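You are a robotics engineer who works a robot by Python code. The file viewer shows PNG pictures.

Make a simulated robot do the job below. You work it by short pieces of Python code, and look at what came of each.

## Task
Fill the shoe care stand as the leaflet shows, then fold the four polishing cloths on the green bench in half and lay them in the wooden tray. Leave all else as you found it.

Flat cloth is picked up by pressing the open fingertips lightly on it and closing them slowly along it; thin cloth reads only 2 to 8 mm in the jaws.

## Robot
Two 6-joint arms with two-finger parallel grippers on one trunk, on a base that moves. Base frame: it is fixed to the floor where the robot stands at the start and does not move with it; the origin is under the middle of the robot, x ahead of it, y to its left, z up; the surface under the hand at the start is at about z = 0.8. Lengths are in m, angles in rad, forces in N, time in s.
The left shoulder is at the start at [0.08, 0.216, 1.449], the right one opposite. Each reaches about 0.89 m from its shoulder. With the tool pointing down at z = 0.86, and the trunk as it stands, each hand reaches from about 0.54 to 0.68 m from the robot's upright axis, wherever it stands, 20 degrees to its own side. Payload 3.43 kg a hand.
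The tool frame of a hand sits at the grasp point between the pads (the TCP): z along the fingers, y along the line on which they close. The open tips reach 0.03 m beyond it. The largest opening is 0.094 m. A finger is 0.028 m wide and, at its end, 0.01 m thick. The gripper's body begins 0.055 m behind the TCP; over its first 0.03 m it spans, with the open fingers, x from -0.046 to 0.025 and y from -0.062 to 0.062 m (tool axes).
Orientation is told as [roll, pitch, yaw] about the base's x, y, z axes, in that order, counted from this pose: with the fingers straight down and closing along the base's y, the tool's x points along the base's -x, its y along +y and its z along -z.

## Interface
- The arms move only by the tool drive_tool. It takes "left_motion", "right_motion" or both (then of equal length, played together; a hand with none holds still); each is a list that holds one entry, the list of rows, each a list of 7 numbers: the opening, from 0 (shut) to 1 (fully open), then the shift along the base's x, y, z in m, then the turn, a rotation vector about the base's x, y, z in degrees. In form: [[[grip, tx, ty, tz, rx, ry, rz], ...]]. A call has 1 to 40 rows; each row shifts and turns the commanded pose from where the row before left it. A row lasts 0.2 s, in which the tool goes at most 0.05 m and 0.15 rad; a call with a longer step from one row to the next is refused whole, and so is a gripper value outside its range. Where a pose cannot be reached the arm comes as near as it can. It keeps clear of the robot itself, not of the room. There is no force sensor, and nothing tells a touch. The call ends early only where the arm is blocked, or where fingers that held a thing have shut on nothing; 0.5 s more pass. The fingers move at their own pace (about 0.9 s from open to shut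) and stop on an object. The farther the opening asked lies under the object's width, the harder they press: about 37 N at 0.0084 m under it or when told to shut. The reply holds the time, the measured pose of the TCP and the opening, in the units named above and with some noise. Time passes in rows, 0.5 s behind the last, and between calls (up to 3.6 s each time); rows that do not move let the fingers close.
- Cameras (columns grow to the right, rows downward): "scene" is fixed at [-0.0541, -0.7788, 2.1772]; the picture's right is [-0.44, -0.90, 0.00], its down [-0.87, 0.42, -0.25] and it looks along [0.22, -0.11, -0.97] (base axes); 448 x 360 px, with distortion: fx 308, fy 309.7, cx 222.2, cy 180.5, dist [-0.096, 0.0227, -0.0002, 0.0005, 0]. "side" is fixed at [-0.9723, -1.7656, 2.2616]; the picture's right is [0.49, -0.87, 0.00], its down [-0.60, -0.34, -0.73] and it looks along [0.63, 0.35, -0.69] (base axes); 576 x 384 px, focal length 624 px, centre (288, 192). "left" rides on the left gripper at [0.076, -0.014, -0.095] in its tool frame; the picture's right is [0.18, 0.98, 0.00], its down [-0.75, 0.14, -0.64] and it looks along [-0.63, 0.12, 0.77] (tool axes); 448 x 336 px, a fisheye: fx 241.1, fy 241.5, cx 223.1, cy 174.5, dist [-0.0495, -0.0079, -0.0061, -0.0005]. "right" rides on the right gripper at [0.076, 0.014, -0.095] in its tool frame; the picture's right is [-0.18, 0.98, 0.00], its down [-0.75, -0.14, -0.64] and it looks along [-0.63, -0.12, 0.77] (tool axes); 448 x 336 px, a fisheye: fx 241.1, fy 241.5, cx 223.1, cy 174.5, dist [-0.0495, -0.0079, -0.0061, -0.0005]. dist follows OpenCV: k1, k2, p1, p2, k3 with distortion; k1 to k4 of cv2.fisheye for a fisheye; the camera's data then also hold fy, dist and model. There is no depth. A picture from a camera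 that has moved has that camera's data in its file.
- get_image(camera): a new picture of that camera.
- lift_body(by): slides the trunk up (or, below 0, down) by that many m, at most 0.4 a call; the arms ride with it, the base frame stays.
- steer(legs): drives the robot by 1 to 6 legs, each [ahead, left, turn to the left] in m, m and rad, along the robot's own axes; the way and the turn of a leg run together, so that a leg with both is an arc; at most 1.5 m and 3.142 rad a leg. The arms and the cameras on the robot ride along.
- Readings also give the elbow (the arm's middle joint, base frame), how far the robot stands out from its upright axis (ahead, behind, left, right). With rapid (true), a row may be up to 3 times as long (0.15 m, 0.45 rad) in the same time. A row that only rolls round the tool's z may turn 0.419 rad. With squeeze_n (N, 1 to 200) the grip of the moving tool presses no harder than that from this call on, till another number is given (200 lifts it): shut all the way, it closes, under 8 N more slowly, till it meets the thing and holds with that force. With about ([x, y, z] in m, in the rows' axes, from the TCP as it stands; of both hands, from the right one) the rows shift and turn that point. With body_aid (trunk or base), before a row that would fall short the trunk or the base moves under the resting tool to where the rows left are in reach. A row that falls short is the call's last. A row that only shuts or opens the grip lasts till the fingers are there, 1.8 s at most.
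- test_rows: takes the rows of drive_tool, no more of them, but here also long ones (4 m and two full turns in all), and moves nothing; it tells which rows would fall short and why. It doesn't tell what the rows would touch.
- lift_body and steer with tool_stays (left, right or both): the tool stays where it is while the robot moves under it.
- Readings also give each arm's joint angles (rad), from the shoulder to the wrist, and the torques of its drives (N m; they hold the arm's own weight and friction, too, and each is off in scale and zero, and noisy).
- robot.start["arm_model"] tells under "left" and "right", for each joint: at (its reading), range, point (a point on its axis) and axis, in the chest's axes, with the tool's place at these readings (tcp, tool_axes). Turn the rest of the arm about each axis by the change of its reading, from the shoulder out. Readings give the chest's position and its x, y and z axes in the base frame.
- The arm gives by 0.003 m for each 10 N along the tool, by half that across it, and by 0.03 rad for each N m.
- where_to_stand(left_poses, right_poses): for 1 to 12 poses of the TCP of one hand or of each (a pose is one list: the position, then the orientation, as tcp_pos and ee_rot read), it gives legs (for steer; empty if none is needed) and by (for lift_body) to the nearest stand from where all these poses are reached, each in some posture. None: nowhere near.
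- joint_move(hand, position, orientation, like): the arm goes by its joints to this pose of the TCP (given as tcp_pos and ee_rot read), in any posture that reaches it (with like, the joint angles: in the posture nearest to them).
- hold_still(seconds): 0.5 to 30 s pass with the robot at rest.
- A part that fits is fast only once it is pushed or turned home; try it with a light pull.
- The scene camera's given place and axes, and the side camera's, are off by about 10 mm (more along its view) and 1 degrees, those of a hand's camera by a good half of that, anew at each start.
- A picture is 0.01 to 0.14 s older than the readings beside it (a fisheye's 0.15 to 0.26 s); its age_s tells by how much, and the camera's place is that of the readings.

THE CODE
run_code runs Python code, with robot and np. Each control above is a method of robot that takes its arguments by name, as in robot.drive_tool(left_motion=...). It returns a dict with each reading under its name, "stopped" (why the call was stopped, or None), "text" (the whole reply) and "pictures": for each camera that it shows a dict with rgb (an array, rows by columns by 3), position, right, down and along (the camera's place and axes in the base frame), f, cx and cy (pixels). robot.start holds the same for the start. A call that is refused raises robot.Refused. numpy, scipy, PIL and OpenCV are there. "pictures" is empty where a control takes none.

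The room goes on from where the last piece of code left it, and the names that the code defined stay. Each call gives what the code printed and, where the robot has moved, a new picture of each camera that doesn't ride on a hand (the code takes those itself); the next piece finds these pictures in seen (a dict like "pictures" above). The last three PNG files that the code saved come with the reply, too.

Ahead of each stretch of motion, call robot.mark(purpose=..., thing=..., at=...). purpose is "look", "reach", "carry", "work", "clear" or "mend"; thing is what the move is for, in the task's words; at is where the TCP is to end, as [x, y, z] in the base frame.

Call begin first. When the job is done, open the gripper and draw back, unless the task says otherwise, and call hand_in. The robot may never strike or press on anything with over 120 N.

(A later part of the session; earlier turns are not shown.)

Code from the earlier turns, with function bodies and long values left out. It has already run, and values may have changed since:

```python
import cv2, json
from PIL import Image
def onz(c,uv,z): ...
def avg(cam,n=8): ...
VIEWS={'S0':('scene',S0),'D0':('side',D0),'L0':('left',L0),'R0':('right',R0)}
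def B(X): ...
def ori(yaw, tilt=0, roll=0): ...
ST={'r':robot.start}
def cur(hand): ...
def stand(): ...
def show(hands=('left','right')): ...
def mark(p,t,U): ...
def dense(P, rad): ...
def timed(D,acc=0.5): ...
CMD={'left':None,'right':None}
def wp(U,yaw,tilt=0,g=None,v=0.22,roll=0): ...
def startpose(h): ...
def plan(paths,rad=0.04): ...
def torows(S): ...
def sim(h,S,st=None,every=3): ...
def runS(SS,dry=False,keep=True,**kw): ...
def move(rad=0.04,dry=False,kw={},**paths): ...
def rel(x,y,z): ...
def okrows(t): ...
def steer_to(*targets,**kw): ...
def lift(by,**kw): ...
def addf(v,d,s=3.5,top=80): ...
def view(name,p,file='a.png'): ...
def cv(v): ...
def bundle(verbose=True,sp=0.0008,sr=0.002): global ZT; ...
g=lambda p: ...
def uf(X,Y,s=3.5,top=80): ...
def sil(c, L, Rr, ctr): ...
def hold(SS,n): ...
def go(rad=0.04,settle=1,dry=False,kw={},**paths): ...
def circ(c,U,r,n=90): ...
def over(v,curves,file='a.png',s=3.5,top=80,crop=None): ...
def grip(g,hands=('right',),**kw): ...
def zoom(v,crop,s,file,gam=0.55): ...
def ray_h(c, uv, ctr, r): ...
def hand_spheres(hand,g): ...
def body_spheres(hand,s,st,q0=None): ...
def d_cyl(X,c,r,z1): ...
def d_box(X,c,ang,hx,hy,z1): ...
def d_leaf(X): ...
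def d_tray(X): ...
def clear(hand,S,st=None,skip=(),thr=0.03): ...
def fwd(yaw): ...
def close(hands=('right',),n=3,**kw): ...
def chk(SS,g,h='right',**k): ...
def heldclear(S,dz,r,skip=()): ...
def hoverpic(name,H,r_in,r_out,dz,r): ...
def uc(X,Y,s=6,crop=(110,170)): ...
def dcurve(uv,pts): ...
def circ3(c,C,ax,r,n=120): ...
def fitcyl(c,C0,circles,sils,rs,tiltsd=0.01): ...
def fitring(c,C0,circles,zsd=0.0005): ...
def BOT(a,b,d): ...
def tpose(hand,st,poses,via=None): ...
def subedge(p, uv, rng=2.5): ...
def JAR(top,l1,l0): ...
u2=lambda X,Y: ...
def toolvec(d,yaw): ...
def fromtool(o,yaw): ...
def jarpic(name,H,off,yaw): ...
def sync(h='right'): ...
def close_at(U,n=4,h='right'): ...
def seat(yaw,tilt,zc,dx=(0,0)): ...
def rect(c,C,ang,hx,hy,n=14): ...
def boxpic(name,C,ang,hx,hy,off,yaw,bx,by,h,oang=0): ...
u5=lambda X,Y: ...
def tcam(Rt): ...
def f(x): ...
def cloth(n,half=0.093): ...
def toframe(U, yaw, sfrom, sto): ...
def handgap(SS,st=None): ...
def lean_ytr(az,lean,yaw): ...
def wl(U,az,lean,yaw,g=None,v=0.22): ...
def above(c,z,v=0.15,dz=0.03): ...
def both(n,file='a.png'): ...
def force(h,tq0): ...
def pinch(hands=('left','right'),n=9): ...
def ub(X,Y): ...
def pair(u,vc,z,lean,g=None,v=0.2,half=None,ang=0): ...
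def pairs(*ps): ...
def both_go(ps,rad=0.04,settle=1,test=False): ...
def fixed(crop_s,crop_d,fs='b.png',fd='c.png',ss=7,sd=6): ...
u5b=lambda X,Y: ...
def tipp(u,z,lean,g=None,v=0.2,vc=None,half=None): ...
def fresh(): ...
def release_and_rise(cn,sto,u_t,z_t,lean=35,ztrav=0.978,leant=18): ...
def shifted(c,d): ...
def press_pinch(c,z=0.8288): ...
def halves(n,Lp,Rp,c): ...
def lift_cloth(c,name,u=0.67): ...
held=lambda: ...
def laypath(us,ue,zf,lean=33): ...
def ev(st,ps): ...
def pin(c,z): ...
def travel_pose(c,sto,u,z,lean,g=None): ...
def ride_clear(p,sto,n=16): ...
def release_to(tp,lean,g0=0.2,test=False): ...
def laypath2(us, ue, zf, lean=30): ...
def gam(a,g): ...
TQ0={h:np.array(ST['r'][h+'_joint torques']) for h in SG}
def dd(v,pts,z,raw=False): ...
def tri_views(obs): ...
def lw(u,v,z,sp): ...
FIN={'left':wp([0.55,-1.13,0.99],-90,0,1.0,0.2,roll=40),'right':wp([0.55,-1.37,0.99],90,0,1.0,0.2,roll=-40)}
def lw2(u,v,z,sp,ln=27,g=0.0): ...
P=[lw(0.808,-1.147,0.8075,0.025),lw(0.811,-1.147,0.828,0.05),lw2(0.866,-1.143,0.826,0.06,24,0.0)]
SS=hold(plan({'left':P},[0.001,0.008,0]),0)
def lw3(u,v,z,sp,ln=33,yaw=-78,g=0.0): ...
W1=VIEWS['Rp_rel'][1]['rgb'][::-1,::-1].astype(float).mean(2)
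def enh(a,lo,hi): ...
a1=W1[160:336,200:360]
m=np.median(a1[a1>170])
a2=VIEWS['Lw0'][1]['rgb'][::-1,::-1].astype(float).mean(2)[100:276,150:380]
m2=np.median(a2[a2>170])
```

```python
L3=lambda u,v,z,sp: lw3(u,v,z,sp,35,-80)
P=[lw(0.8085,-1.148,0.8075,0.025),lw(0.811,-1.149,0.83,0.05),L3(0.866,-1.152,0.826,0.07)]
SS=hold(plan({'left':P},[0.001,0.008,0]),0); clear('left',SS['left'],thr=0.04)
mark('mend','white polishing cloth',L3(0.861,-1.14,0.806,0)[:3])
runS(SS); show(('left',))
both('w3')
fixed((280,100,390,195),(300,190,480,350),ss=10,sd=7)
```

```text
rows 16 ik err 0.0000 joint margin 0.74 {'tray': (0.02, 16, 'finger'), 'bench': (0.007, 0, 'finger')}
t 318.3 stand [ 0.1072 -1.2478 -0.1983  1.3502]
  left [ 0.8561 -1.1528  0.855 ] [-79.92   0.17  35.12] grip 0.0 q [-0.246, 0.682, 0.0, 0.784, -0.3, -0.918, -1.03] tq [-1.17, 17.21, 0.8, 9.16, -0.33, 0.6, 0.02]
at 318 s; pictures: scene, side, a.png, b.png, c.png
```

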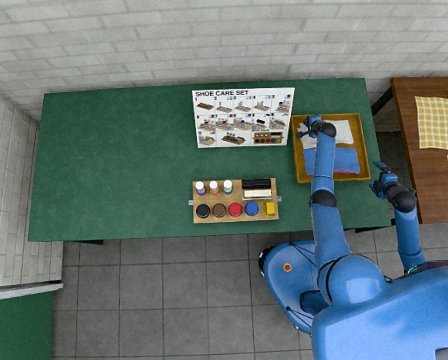

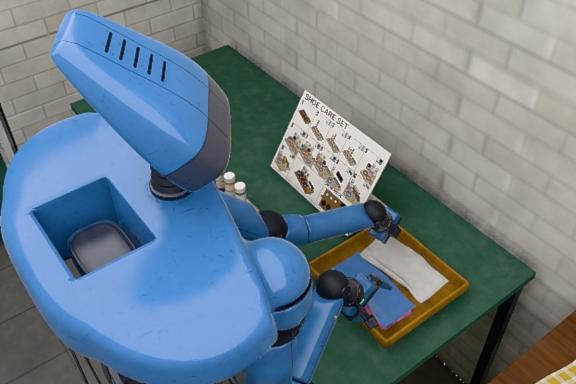

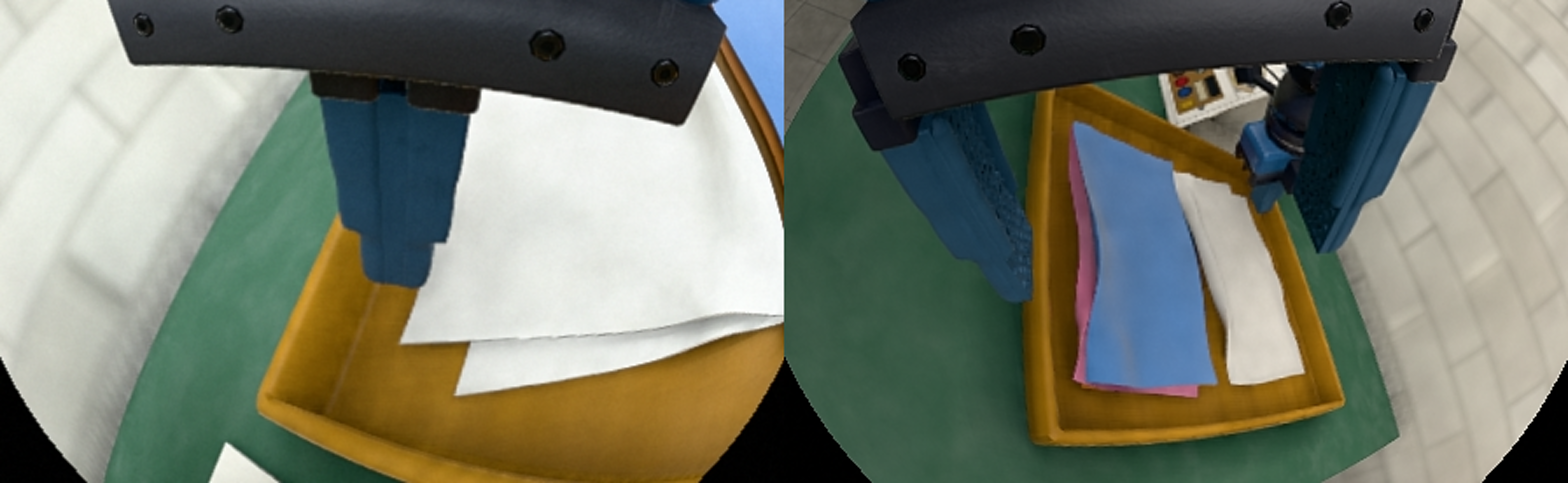

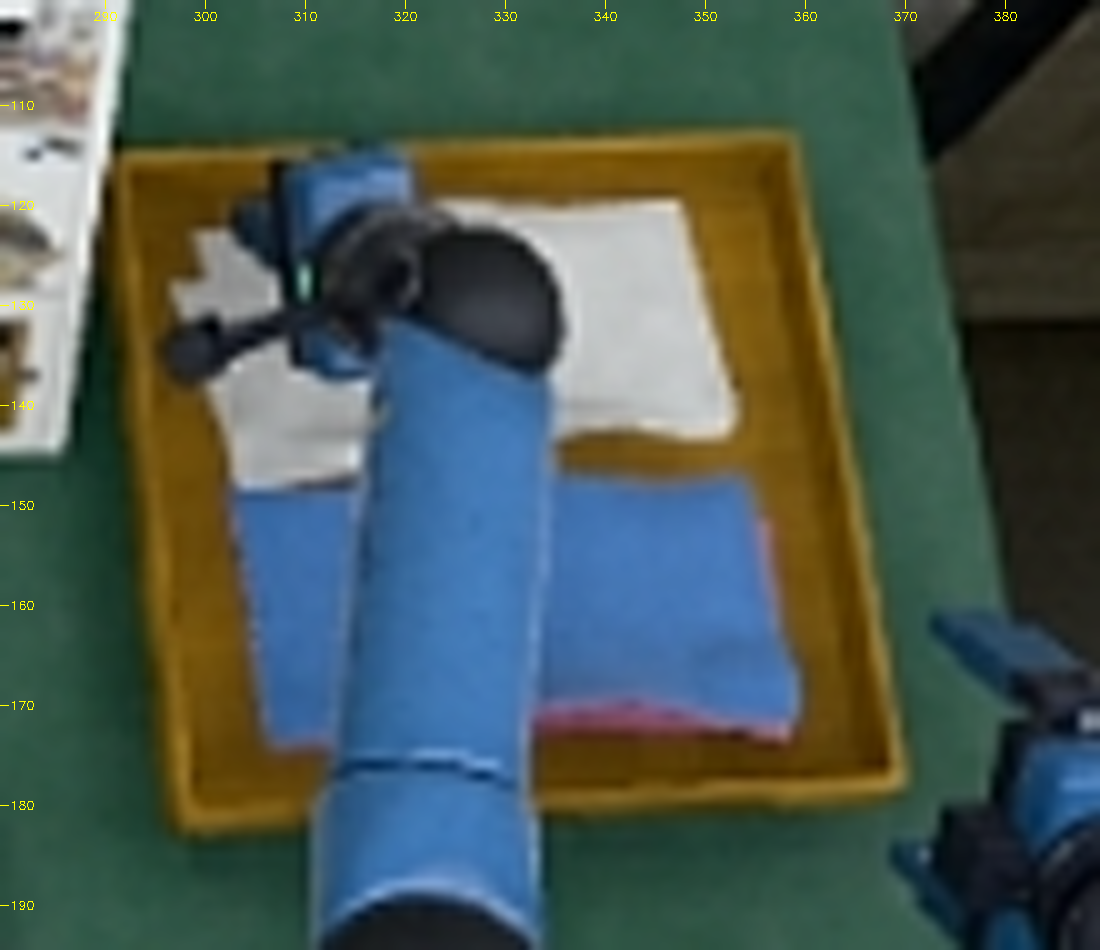

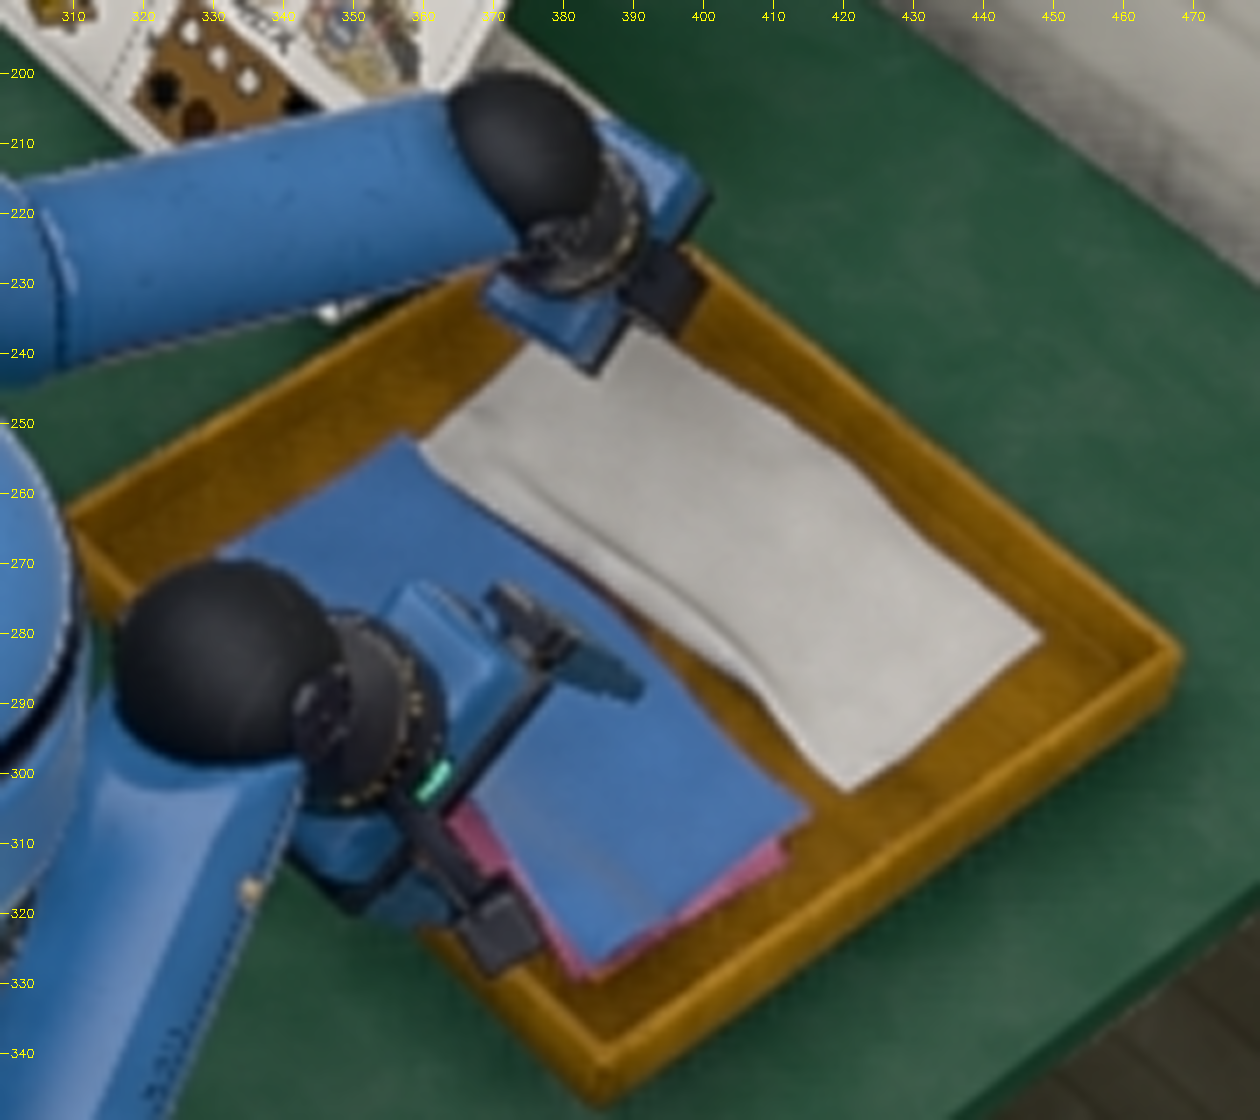

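```python
dd('Lw3',[(399,345),(454,397)],0.8075)
dd('Lw3',[(420,288),(471,342)],0.8075)
print(B(onz(cv('Lw3'),[ub(*p) for p in [(432,250),(426,272)]],0.8075)).round(4))
# where the fingertip's lower corner is, from the picture (ray through the tip corner, on the finger's camera-side face)
c=cv('Lw3'); t,R=cur('left')
for p in [(418,288),(405,288),(370,280)]:
    X0=B(onz(c,[ub(*p)],0.80))[0]; X1=B(onz(c,[ub(*p)],0.90))[0]; Rb=np.array([B(R[:,i]) for i in range(3)]).T
    a0=Rb.T@(X0-t); a1=Rb.T@(X1-t); f=(0.03-a0[2])/(a1[2]-a0[2]); print(p,'tool xy at z=0.03',(a0+f*(a1-a0)).round(4),'bench',(X0+f*(X1-X0)).round(4))
```

```text
Lw3 [[0.878, -1.122], [0.85, -1.107]] gap 0.031
Lw3 [[0.877, -1.145], [0.85, -1.126]] gap 0.033
[[ 0.8776 -1.1616  0.8075]
 [ 0.8771 -1.152   0.8075]]
(418, 288) tool xy at z=0.03 [ 0.0143 -0.0088  0.03  ] bench [ 0.8635 -1.1371  0.8254]
(405, 288) tool xy at z=0.03 [ 0.015  -0.0048  0.03  ] bench [ 0.8666 -1.1358  0.8277]
(370, 280) tool xy at z=0.03 [0.0142 0.0065 0.03  ] bench [ 0.8759 -1.135   0.8342]
at 318 s; pictures: none, as the robot has not moved
```

```python
TQ0['left']=np.array(ST['r']['left_joint torques'])
P=[L3(0.8705,-1.153,0.812,0.05),L3(0.8705,-1.153,0.8062,0.015),L3(0.8695,-1.151,0.8060,0.012),L3(0.8575,-1.138,0.8060,0.016)]
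SS=hold(plan({'left':P},[0.002,0.0005,0.0005,0]),0); clear('left',SS['left'],thr=0.04)
runS(SS); show(('left',))
print('cmd',CMD['left'][:3].round(4),'force',round(force('left',TQ0['left']),1))
both('w4')
fixed((280,100,390,195),(300,190,480,350),ss=10,sd=7)
```

```text
rows 10 ik err 0.0000 joint margin 0.58 {'leaflet': (0.029, 5, 'cam'), 'tray': (0.015, 3, 'finger'), 'bench': (0.006, 4, 'finger')}
t 320.5 stand [ 0.1067 -1.2479 -0.1983  1.3502]
  left [ 0.8486 -1.1402  0.8374] [-80.15   0.29  35.41] grip 0.0 q [-0.227, 0.651, 0.0, 0.784, -0.295, -0.874, -1.044] tq [-0.3, 14.59, 0.62, 6.97, -0.11, -0.06, -0.04]
cmd [ 0.8468 -1.1399  0.835 ] force 4.3
at 321 s; pictures: scene, side, a.png, b.png, c.png
```

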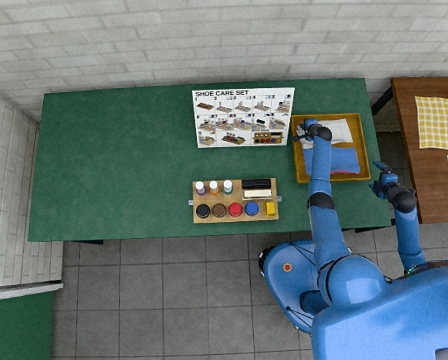

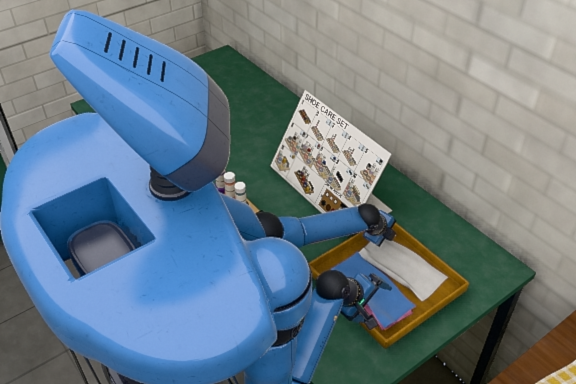

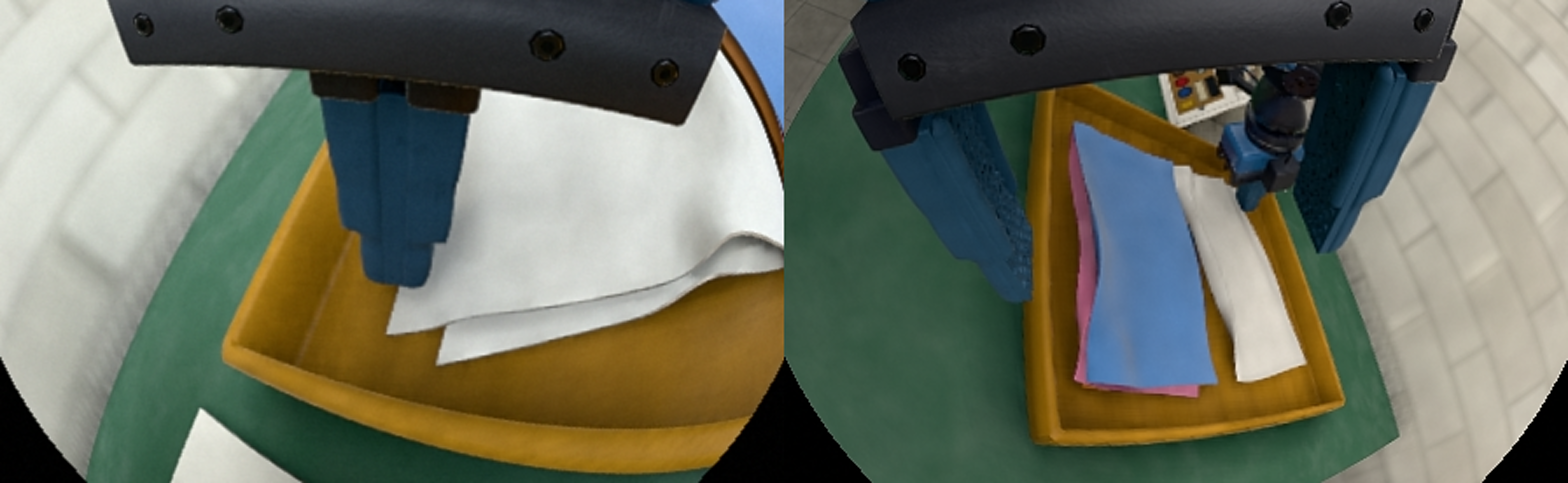

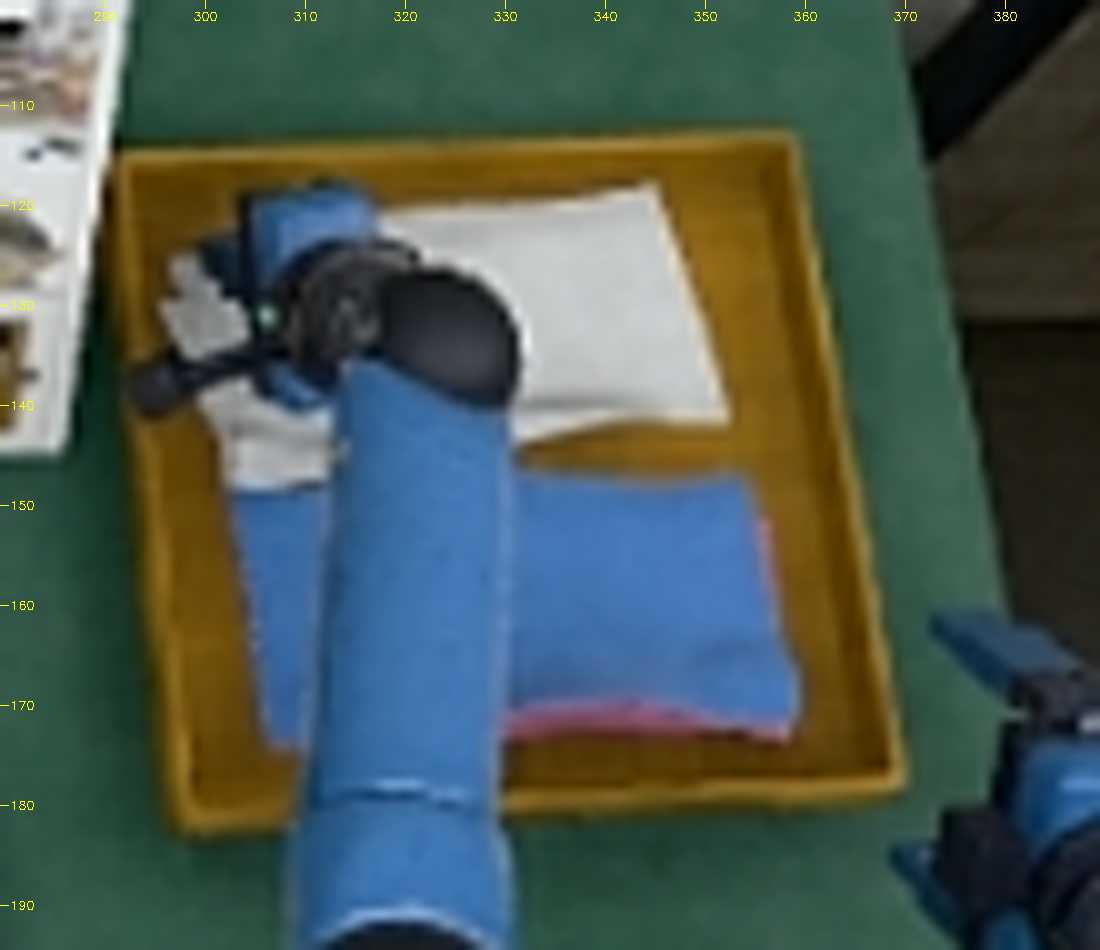

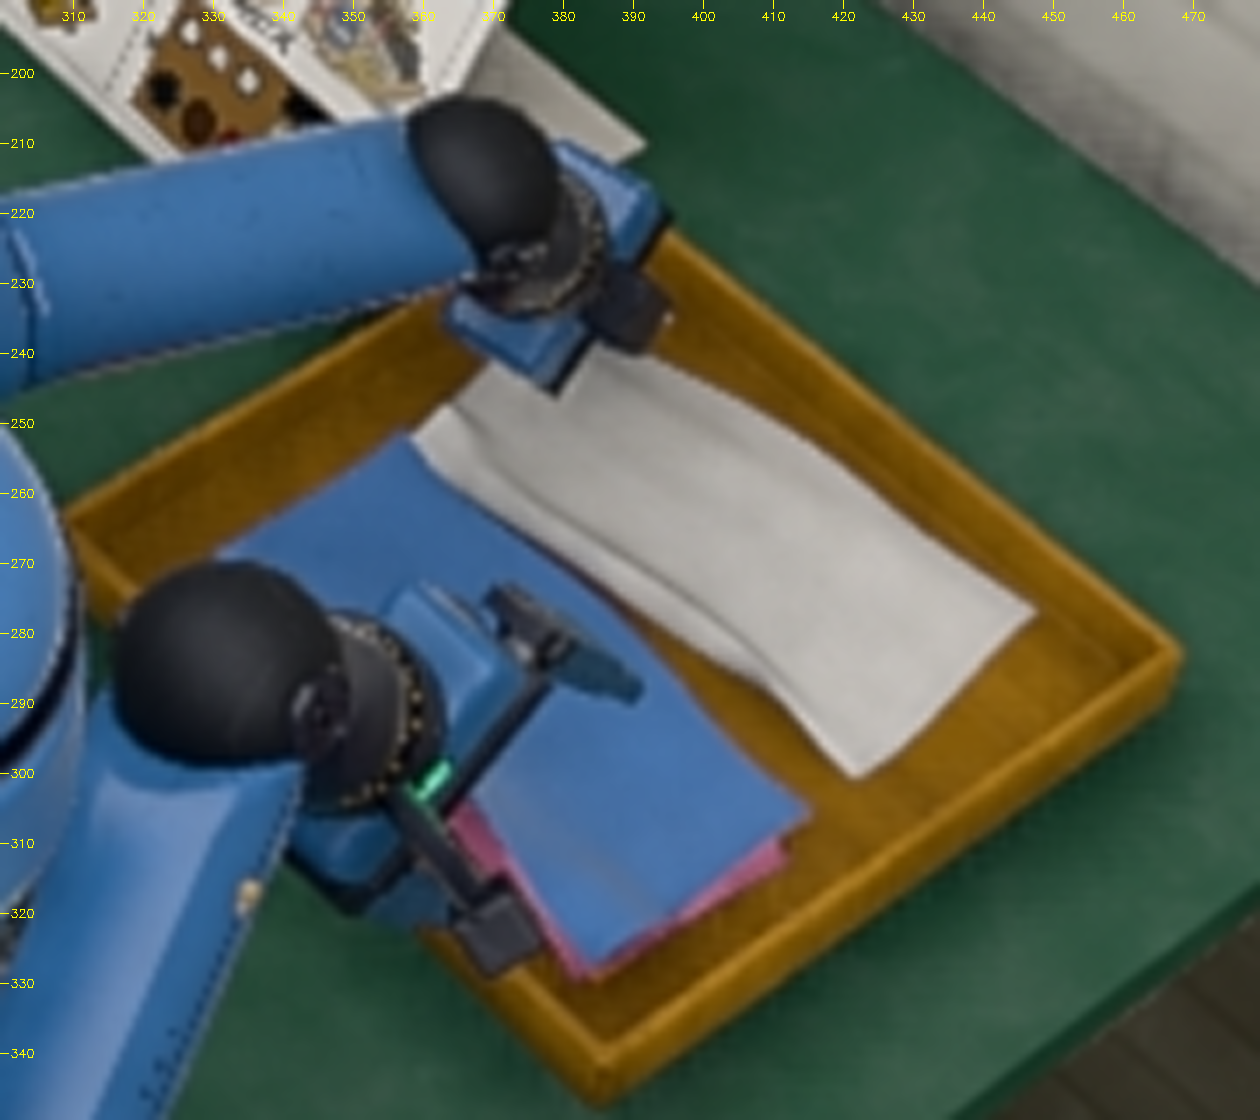

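```python
dd('Lw4',[(386,335),(436,366)],0.8075)
print(tri_views([('Lw4',(742,232)),('Dx',(365,247.5))]))
print(B(onz(cv('Lw4'),[ub(*p) for p in [(742,232),(725,274),(783,262)]],0.82)).round(4))
L=avg('left',6)['rgb'][::-1,::-1].astype(np.uint8); R_=avg('right',6)['rgb'][::-1,::-1].astype(np.uint8)
Image.fromarray(cv2.resize(gam(L[130:290,200:448],2.0),None,fx=6,fy=6,interpolation=cv2.INTER_CUBIC)).save('a.png')
Image.fromarray(cv2.resize(gam(R_[120:300,150:320],1.6),None,fx=6,fy=6,interpolation=cv2.INTER_CUBIC)).save('b.png')
```

```text
Lw4 [[0.863, -1.108], [0.841, -1.101]] gap 0.023
(array([ 0.7631, -1.1288,  0.8218]), [0.0022, 0.0075])
[[ 0.761  -1.1283  0.82  ]
 [ 0.7663 -1.119   0.82  ]
 [ 0.7503 -1.1193  0.82  ]]
at 321 s; pictures: a.png, b.png
```

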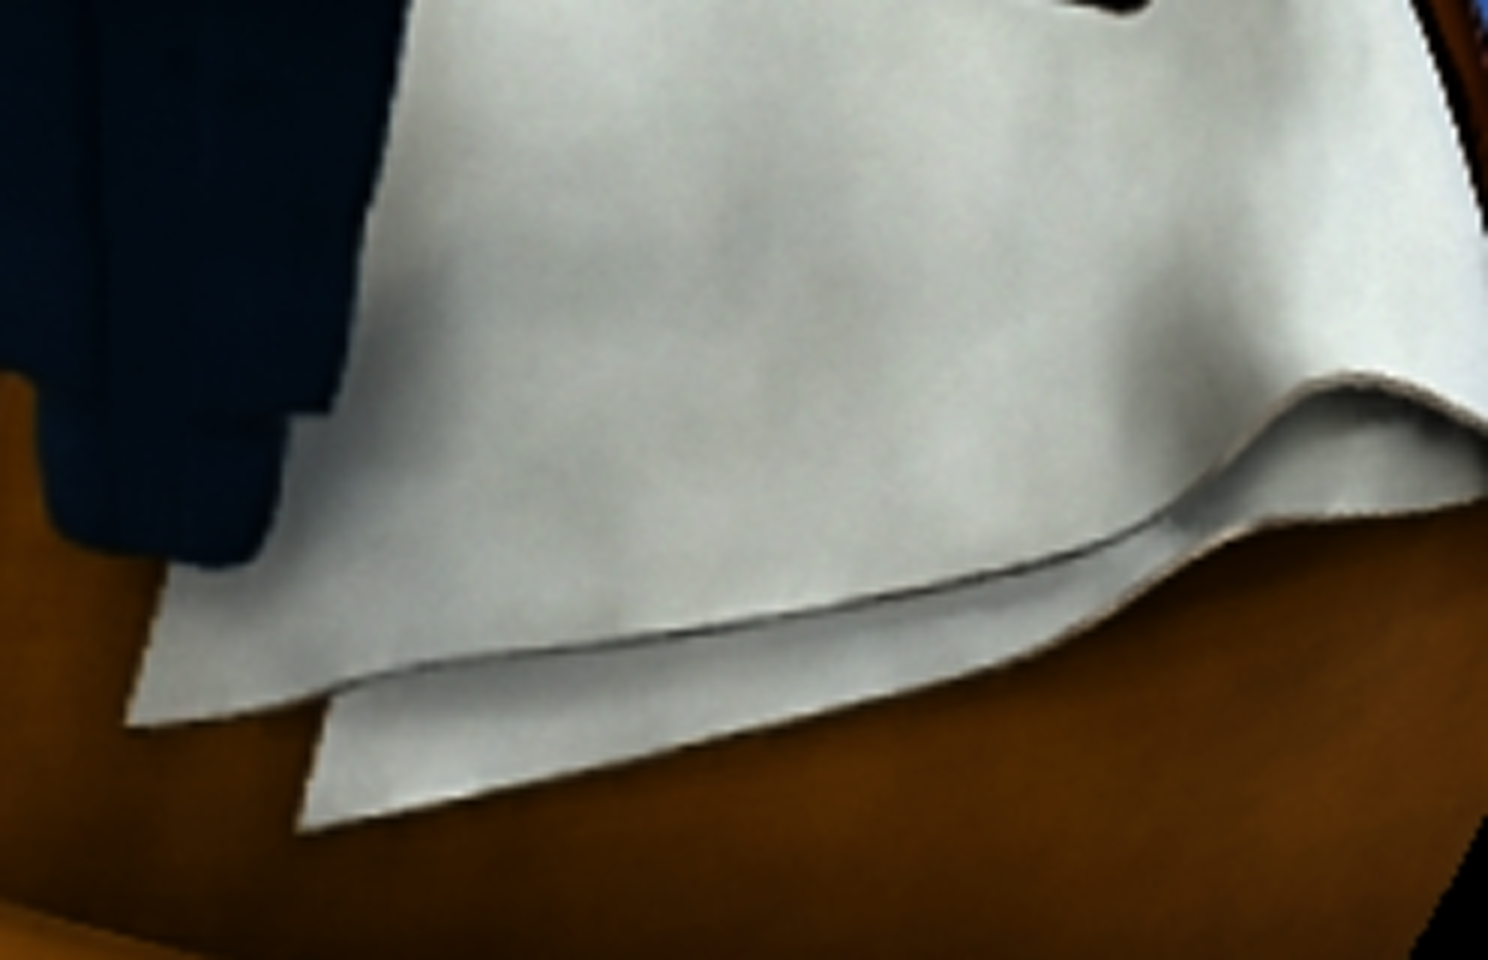

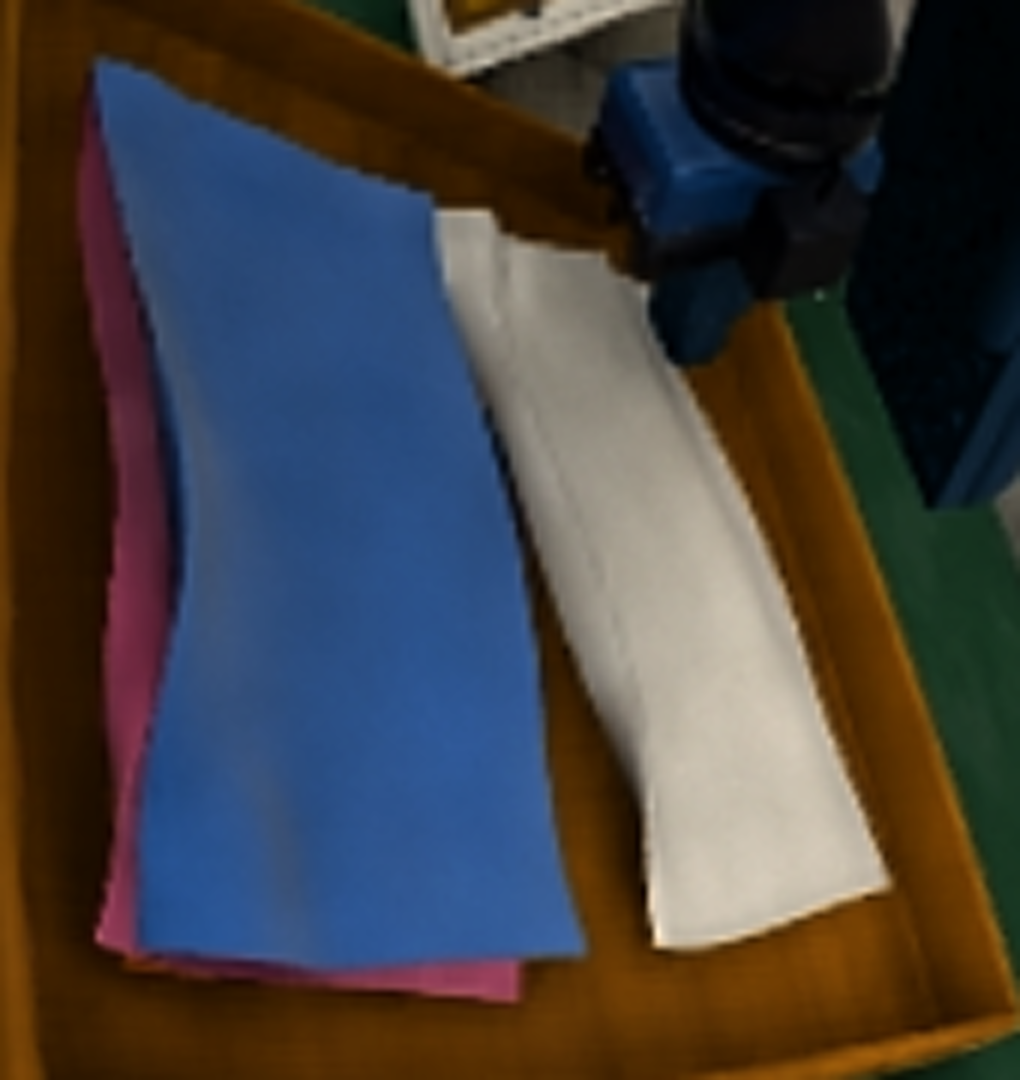

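```python
p0=CMD['left'][:3]
P=[wp(p0+[0,0,0.02],-80,0,0,0.05,roll=35),wp(p0+[-0.05,-0.01,0.075],-82,0,0.25,0.16,roll=36),FIN['left']]
SS=hold(plan({'left':P},[0.008,0.04,0]),0); clear('left',SS['left'],thr=0.05)
SS2={'left':SS['left'],'right':np.repeat(np.r_[CMD['right'],1.0][None],len(SS['left']),0)}; handgap(SS2)
mark('clear','white polishing cloth',FIN['left'][:3])
runS(SS); show()
both('fin')
fixed((280,100,390,195),(300,190,480,350),ss=10,sd=7)
```

```text
rows 12 ik err 0.0000 joint margin 0.18 {'leaflet': (0.032, 0, 'cam'), 'tray': (0.028, 1, 'finger'), 'bench': (0.006, 0, 'finger')}
gap between arms 0.125
t 323.4 stand [ 0.1071 -1.2478 -0.1983  1.3502]
  left [ 0.5508 -1.1291  0.9903] [-89.95  -0.11  40.22] grip 0.0941 q [-0.394, -0.175, 0.0, 2.386, -0.255, -1.552, -1.255] tq [-0.42, 4.32, 0.62, 7.81, -0.22, 0.57, -0.01]
  right [ 0.5503 -1.3694  0.9896] [ 90.07  -0.11 -39.82] grip 0.0941 q [-0.389, -0.171, 0.0, 2.384, -0.244, -1.557, -1.267] tq [0.38, 5.2, -0.2, 6.54, -0.3, 0.72, -0.11]
at 323 s; pictures: scene, side, a.png, b.png, c.png
```

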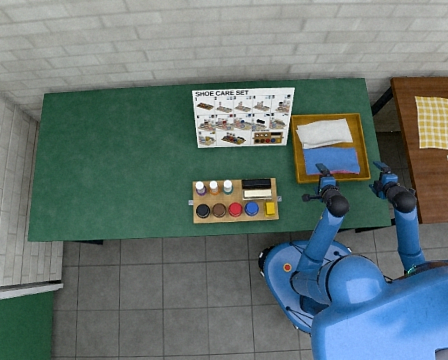

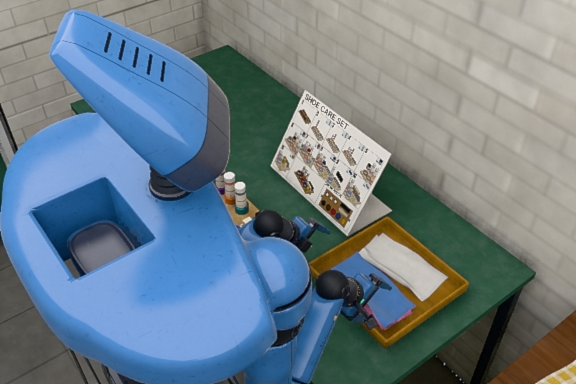

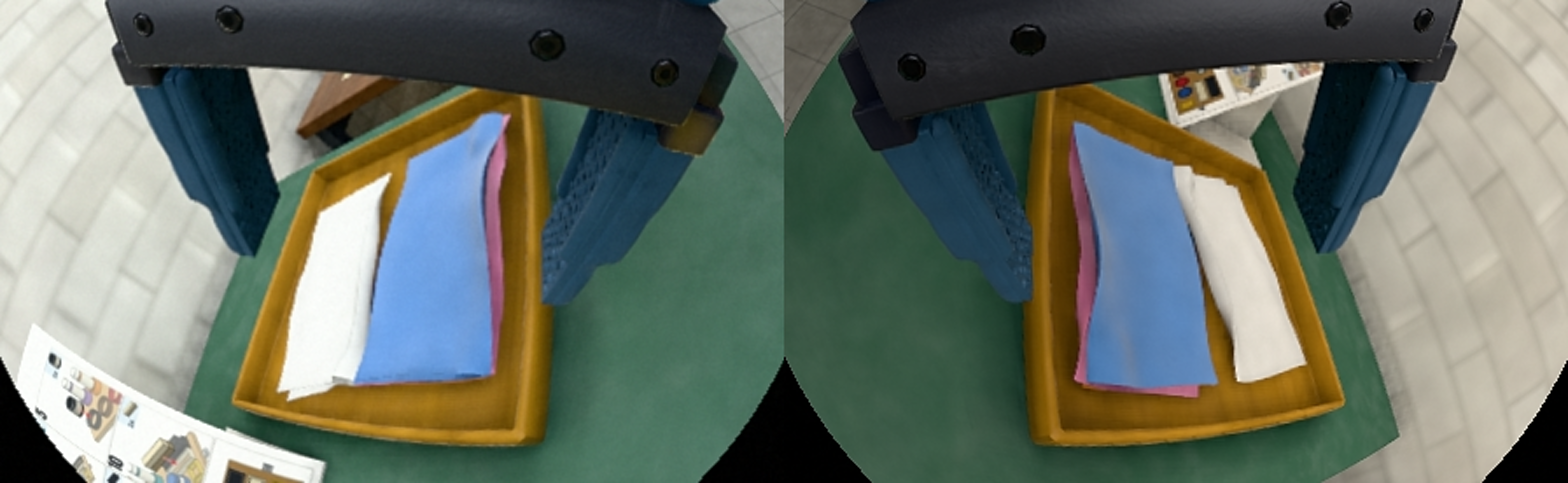

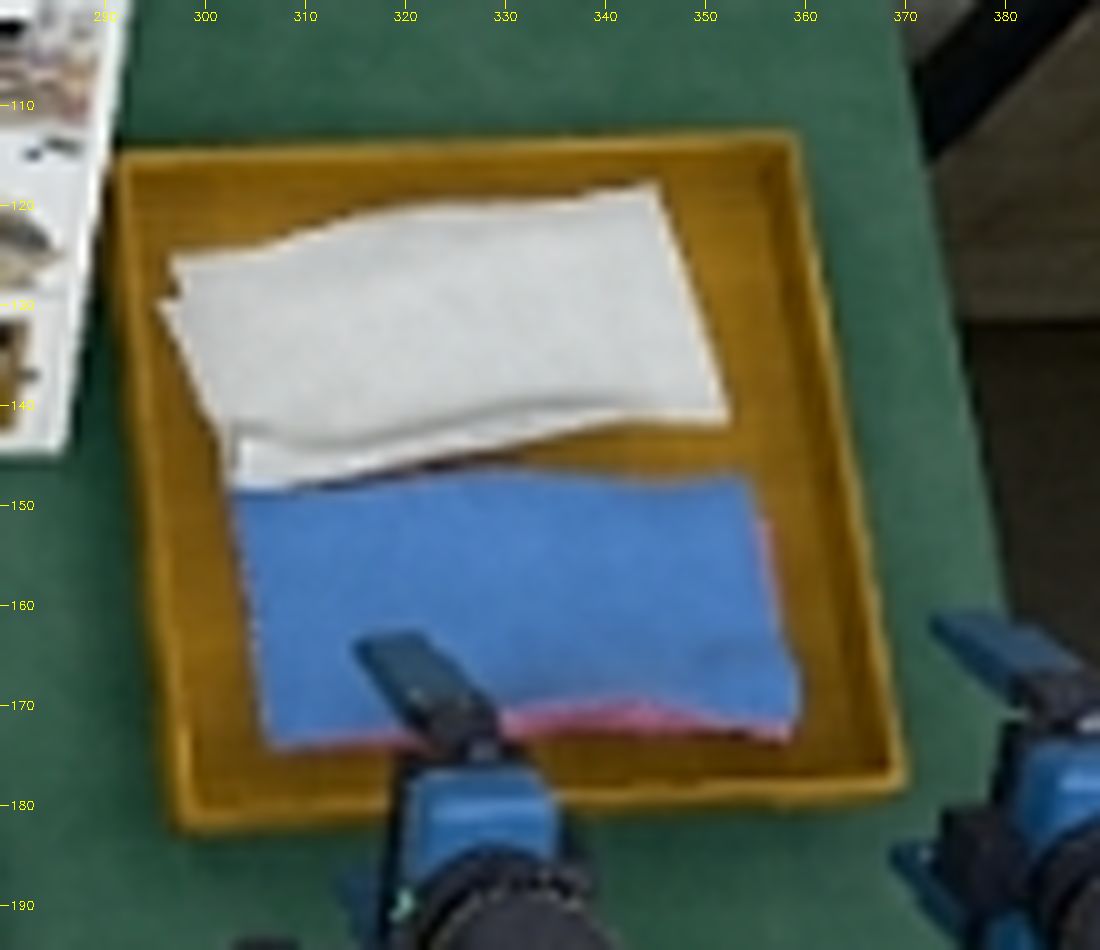

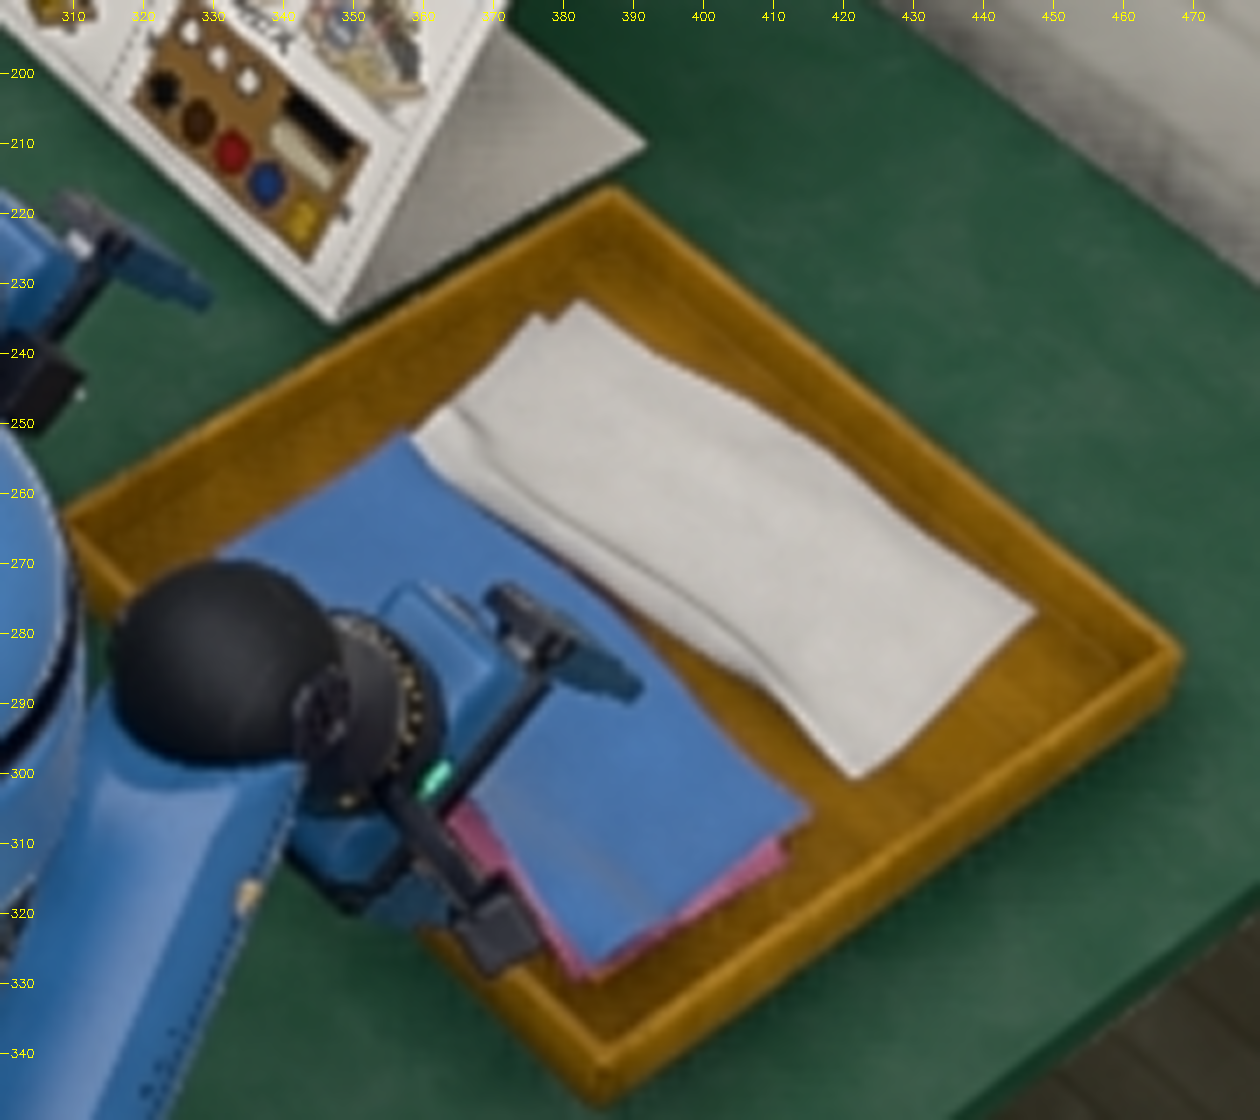

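```python
dd('Sx',[(296.4,125.2),(295.2,129.6)],0.808,True); dd('Dx',[(382.3,231.8),(376,234)],0.808,True)
S=VIEWS['Sx'][1]['rgb'].astype(np.uint8); S0=robot.start['pictures']['scene']['rgb'].astype(np.uint8)
Image.fromarray(cv2.resize(np.vstack([S0[70:250,20:448],S[70:250,20:448]]),None,fx=3,fy=3,interpolation=cv2.INTER_CUBIC)).save('a.png')
Image.fromarray(cv2.resize(S[85:230,180:305],None,fx=8,fy=8,interpolation=cv2.INTER_CUBIC)).save('b.png')
```

```text
Sx [[0.866, -1.11], [0.843, -1.102]] gap 0.024
Dx [[0.867, -1.108], [0.845, -1.103]] gap 0.023
at 323 s; pictures: a.png, b.png
```

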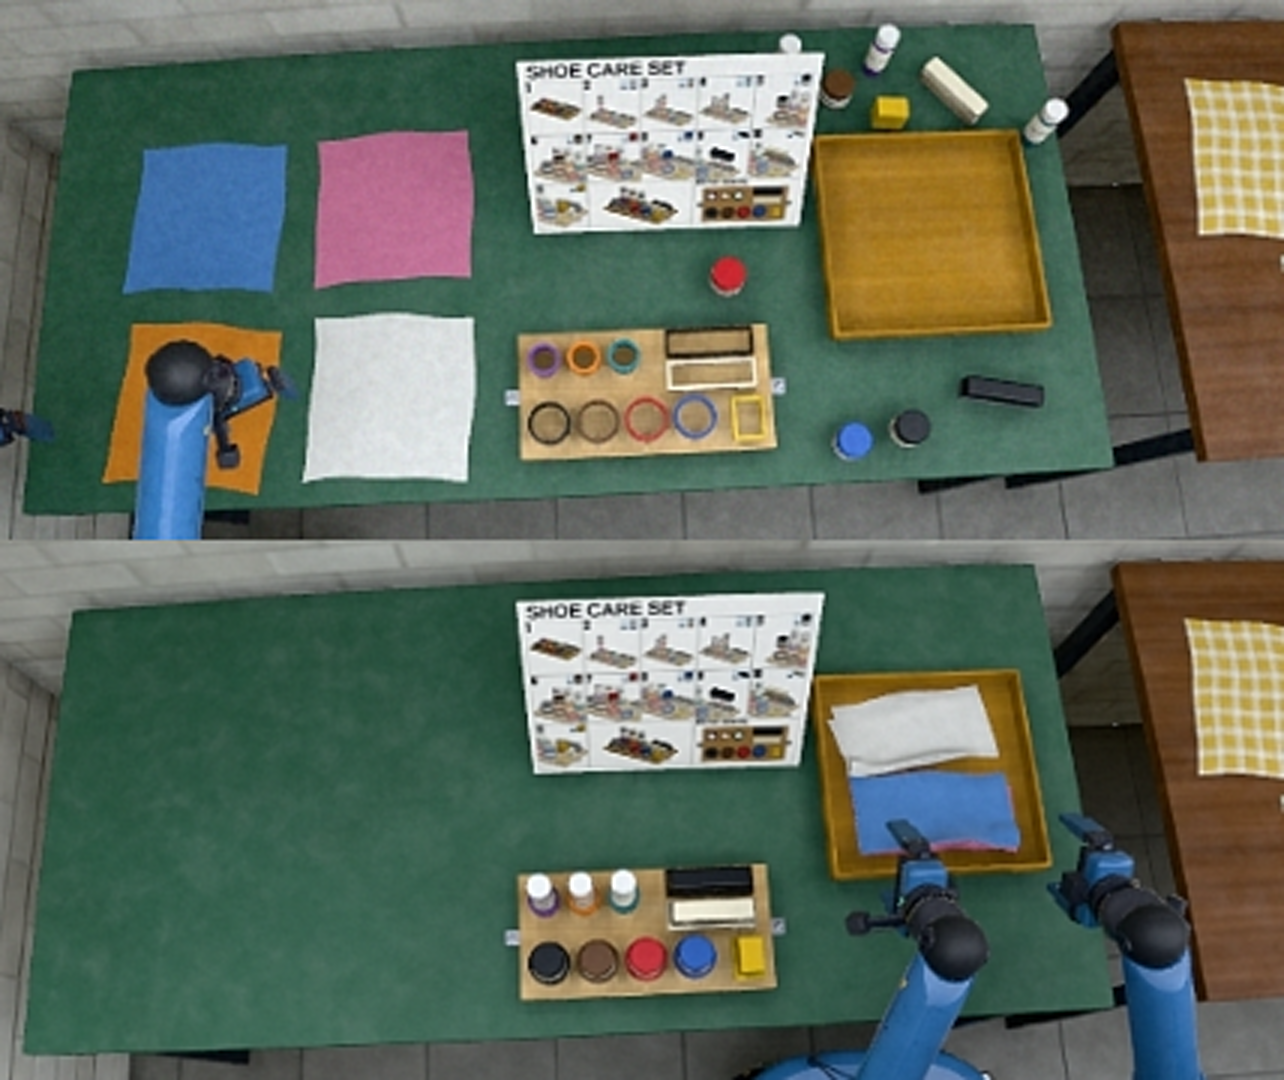

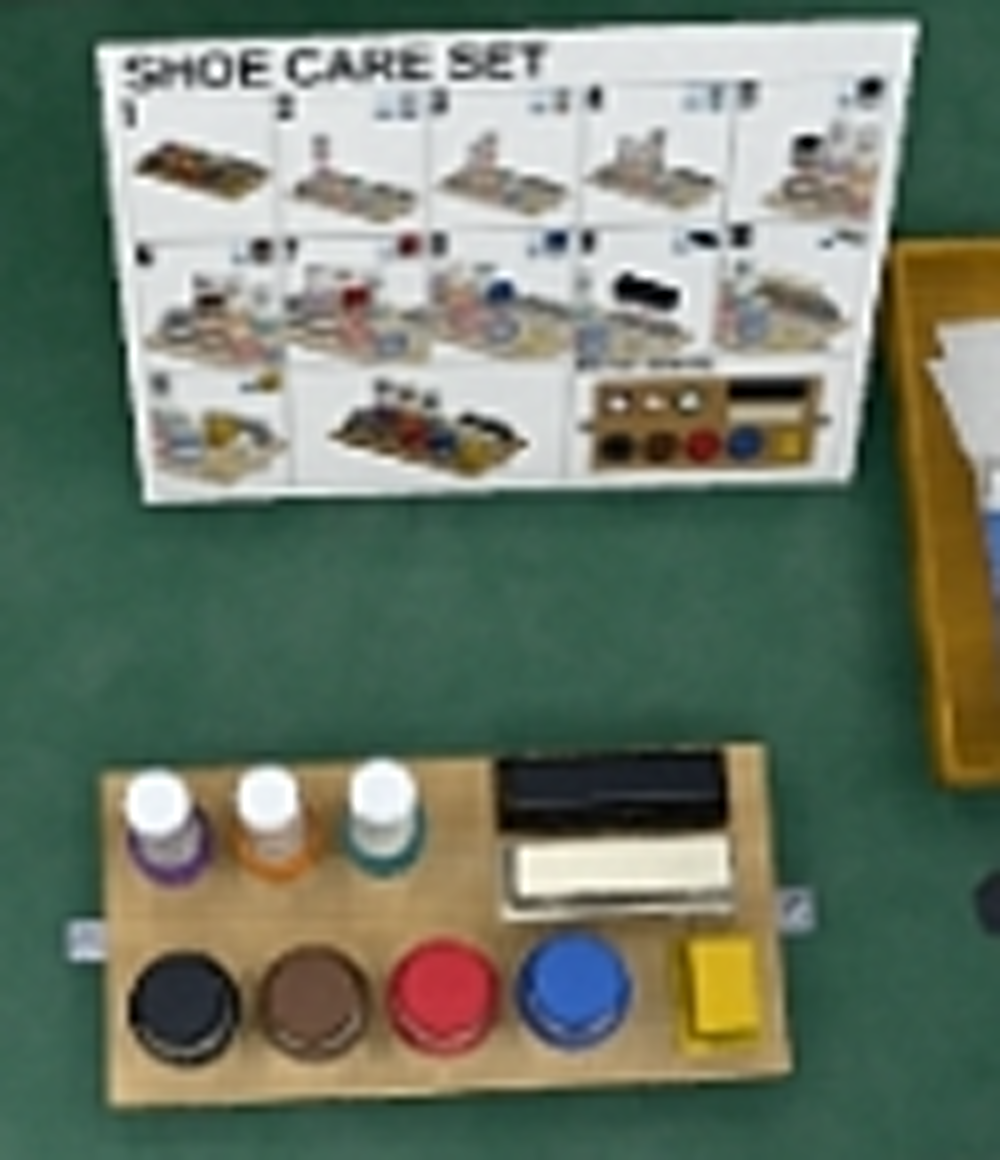

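Request:
hand_in()

```text
Handed in.
```

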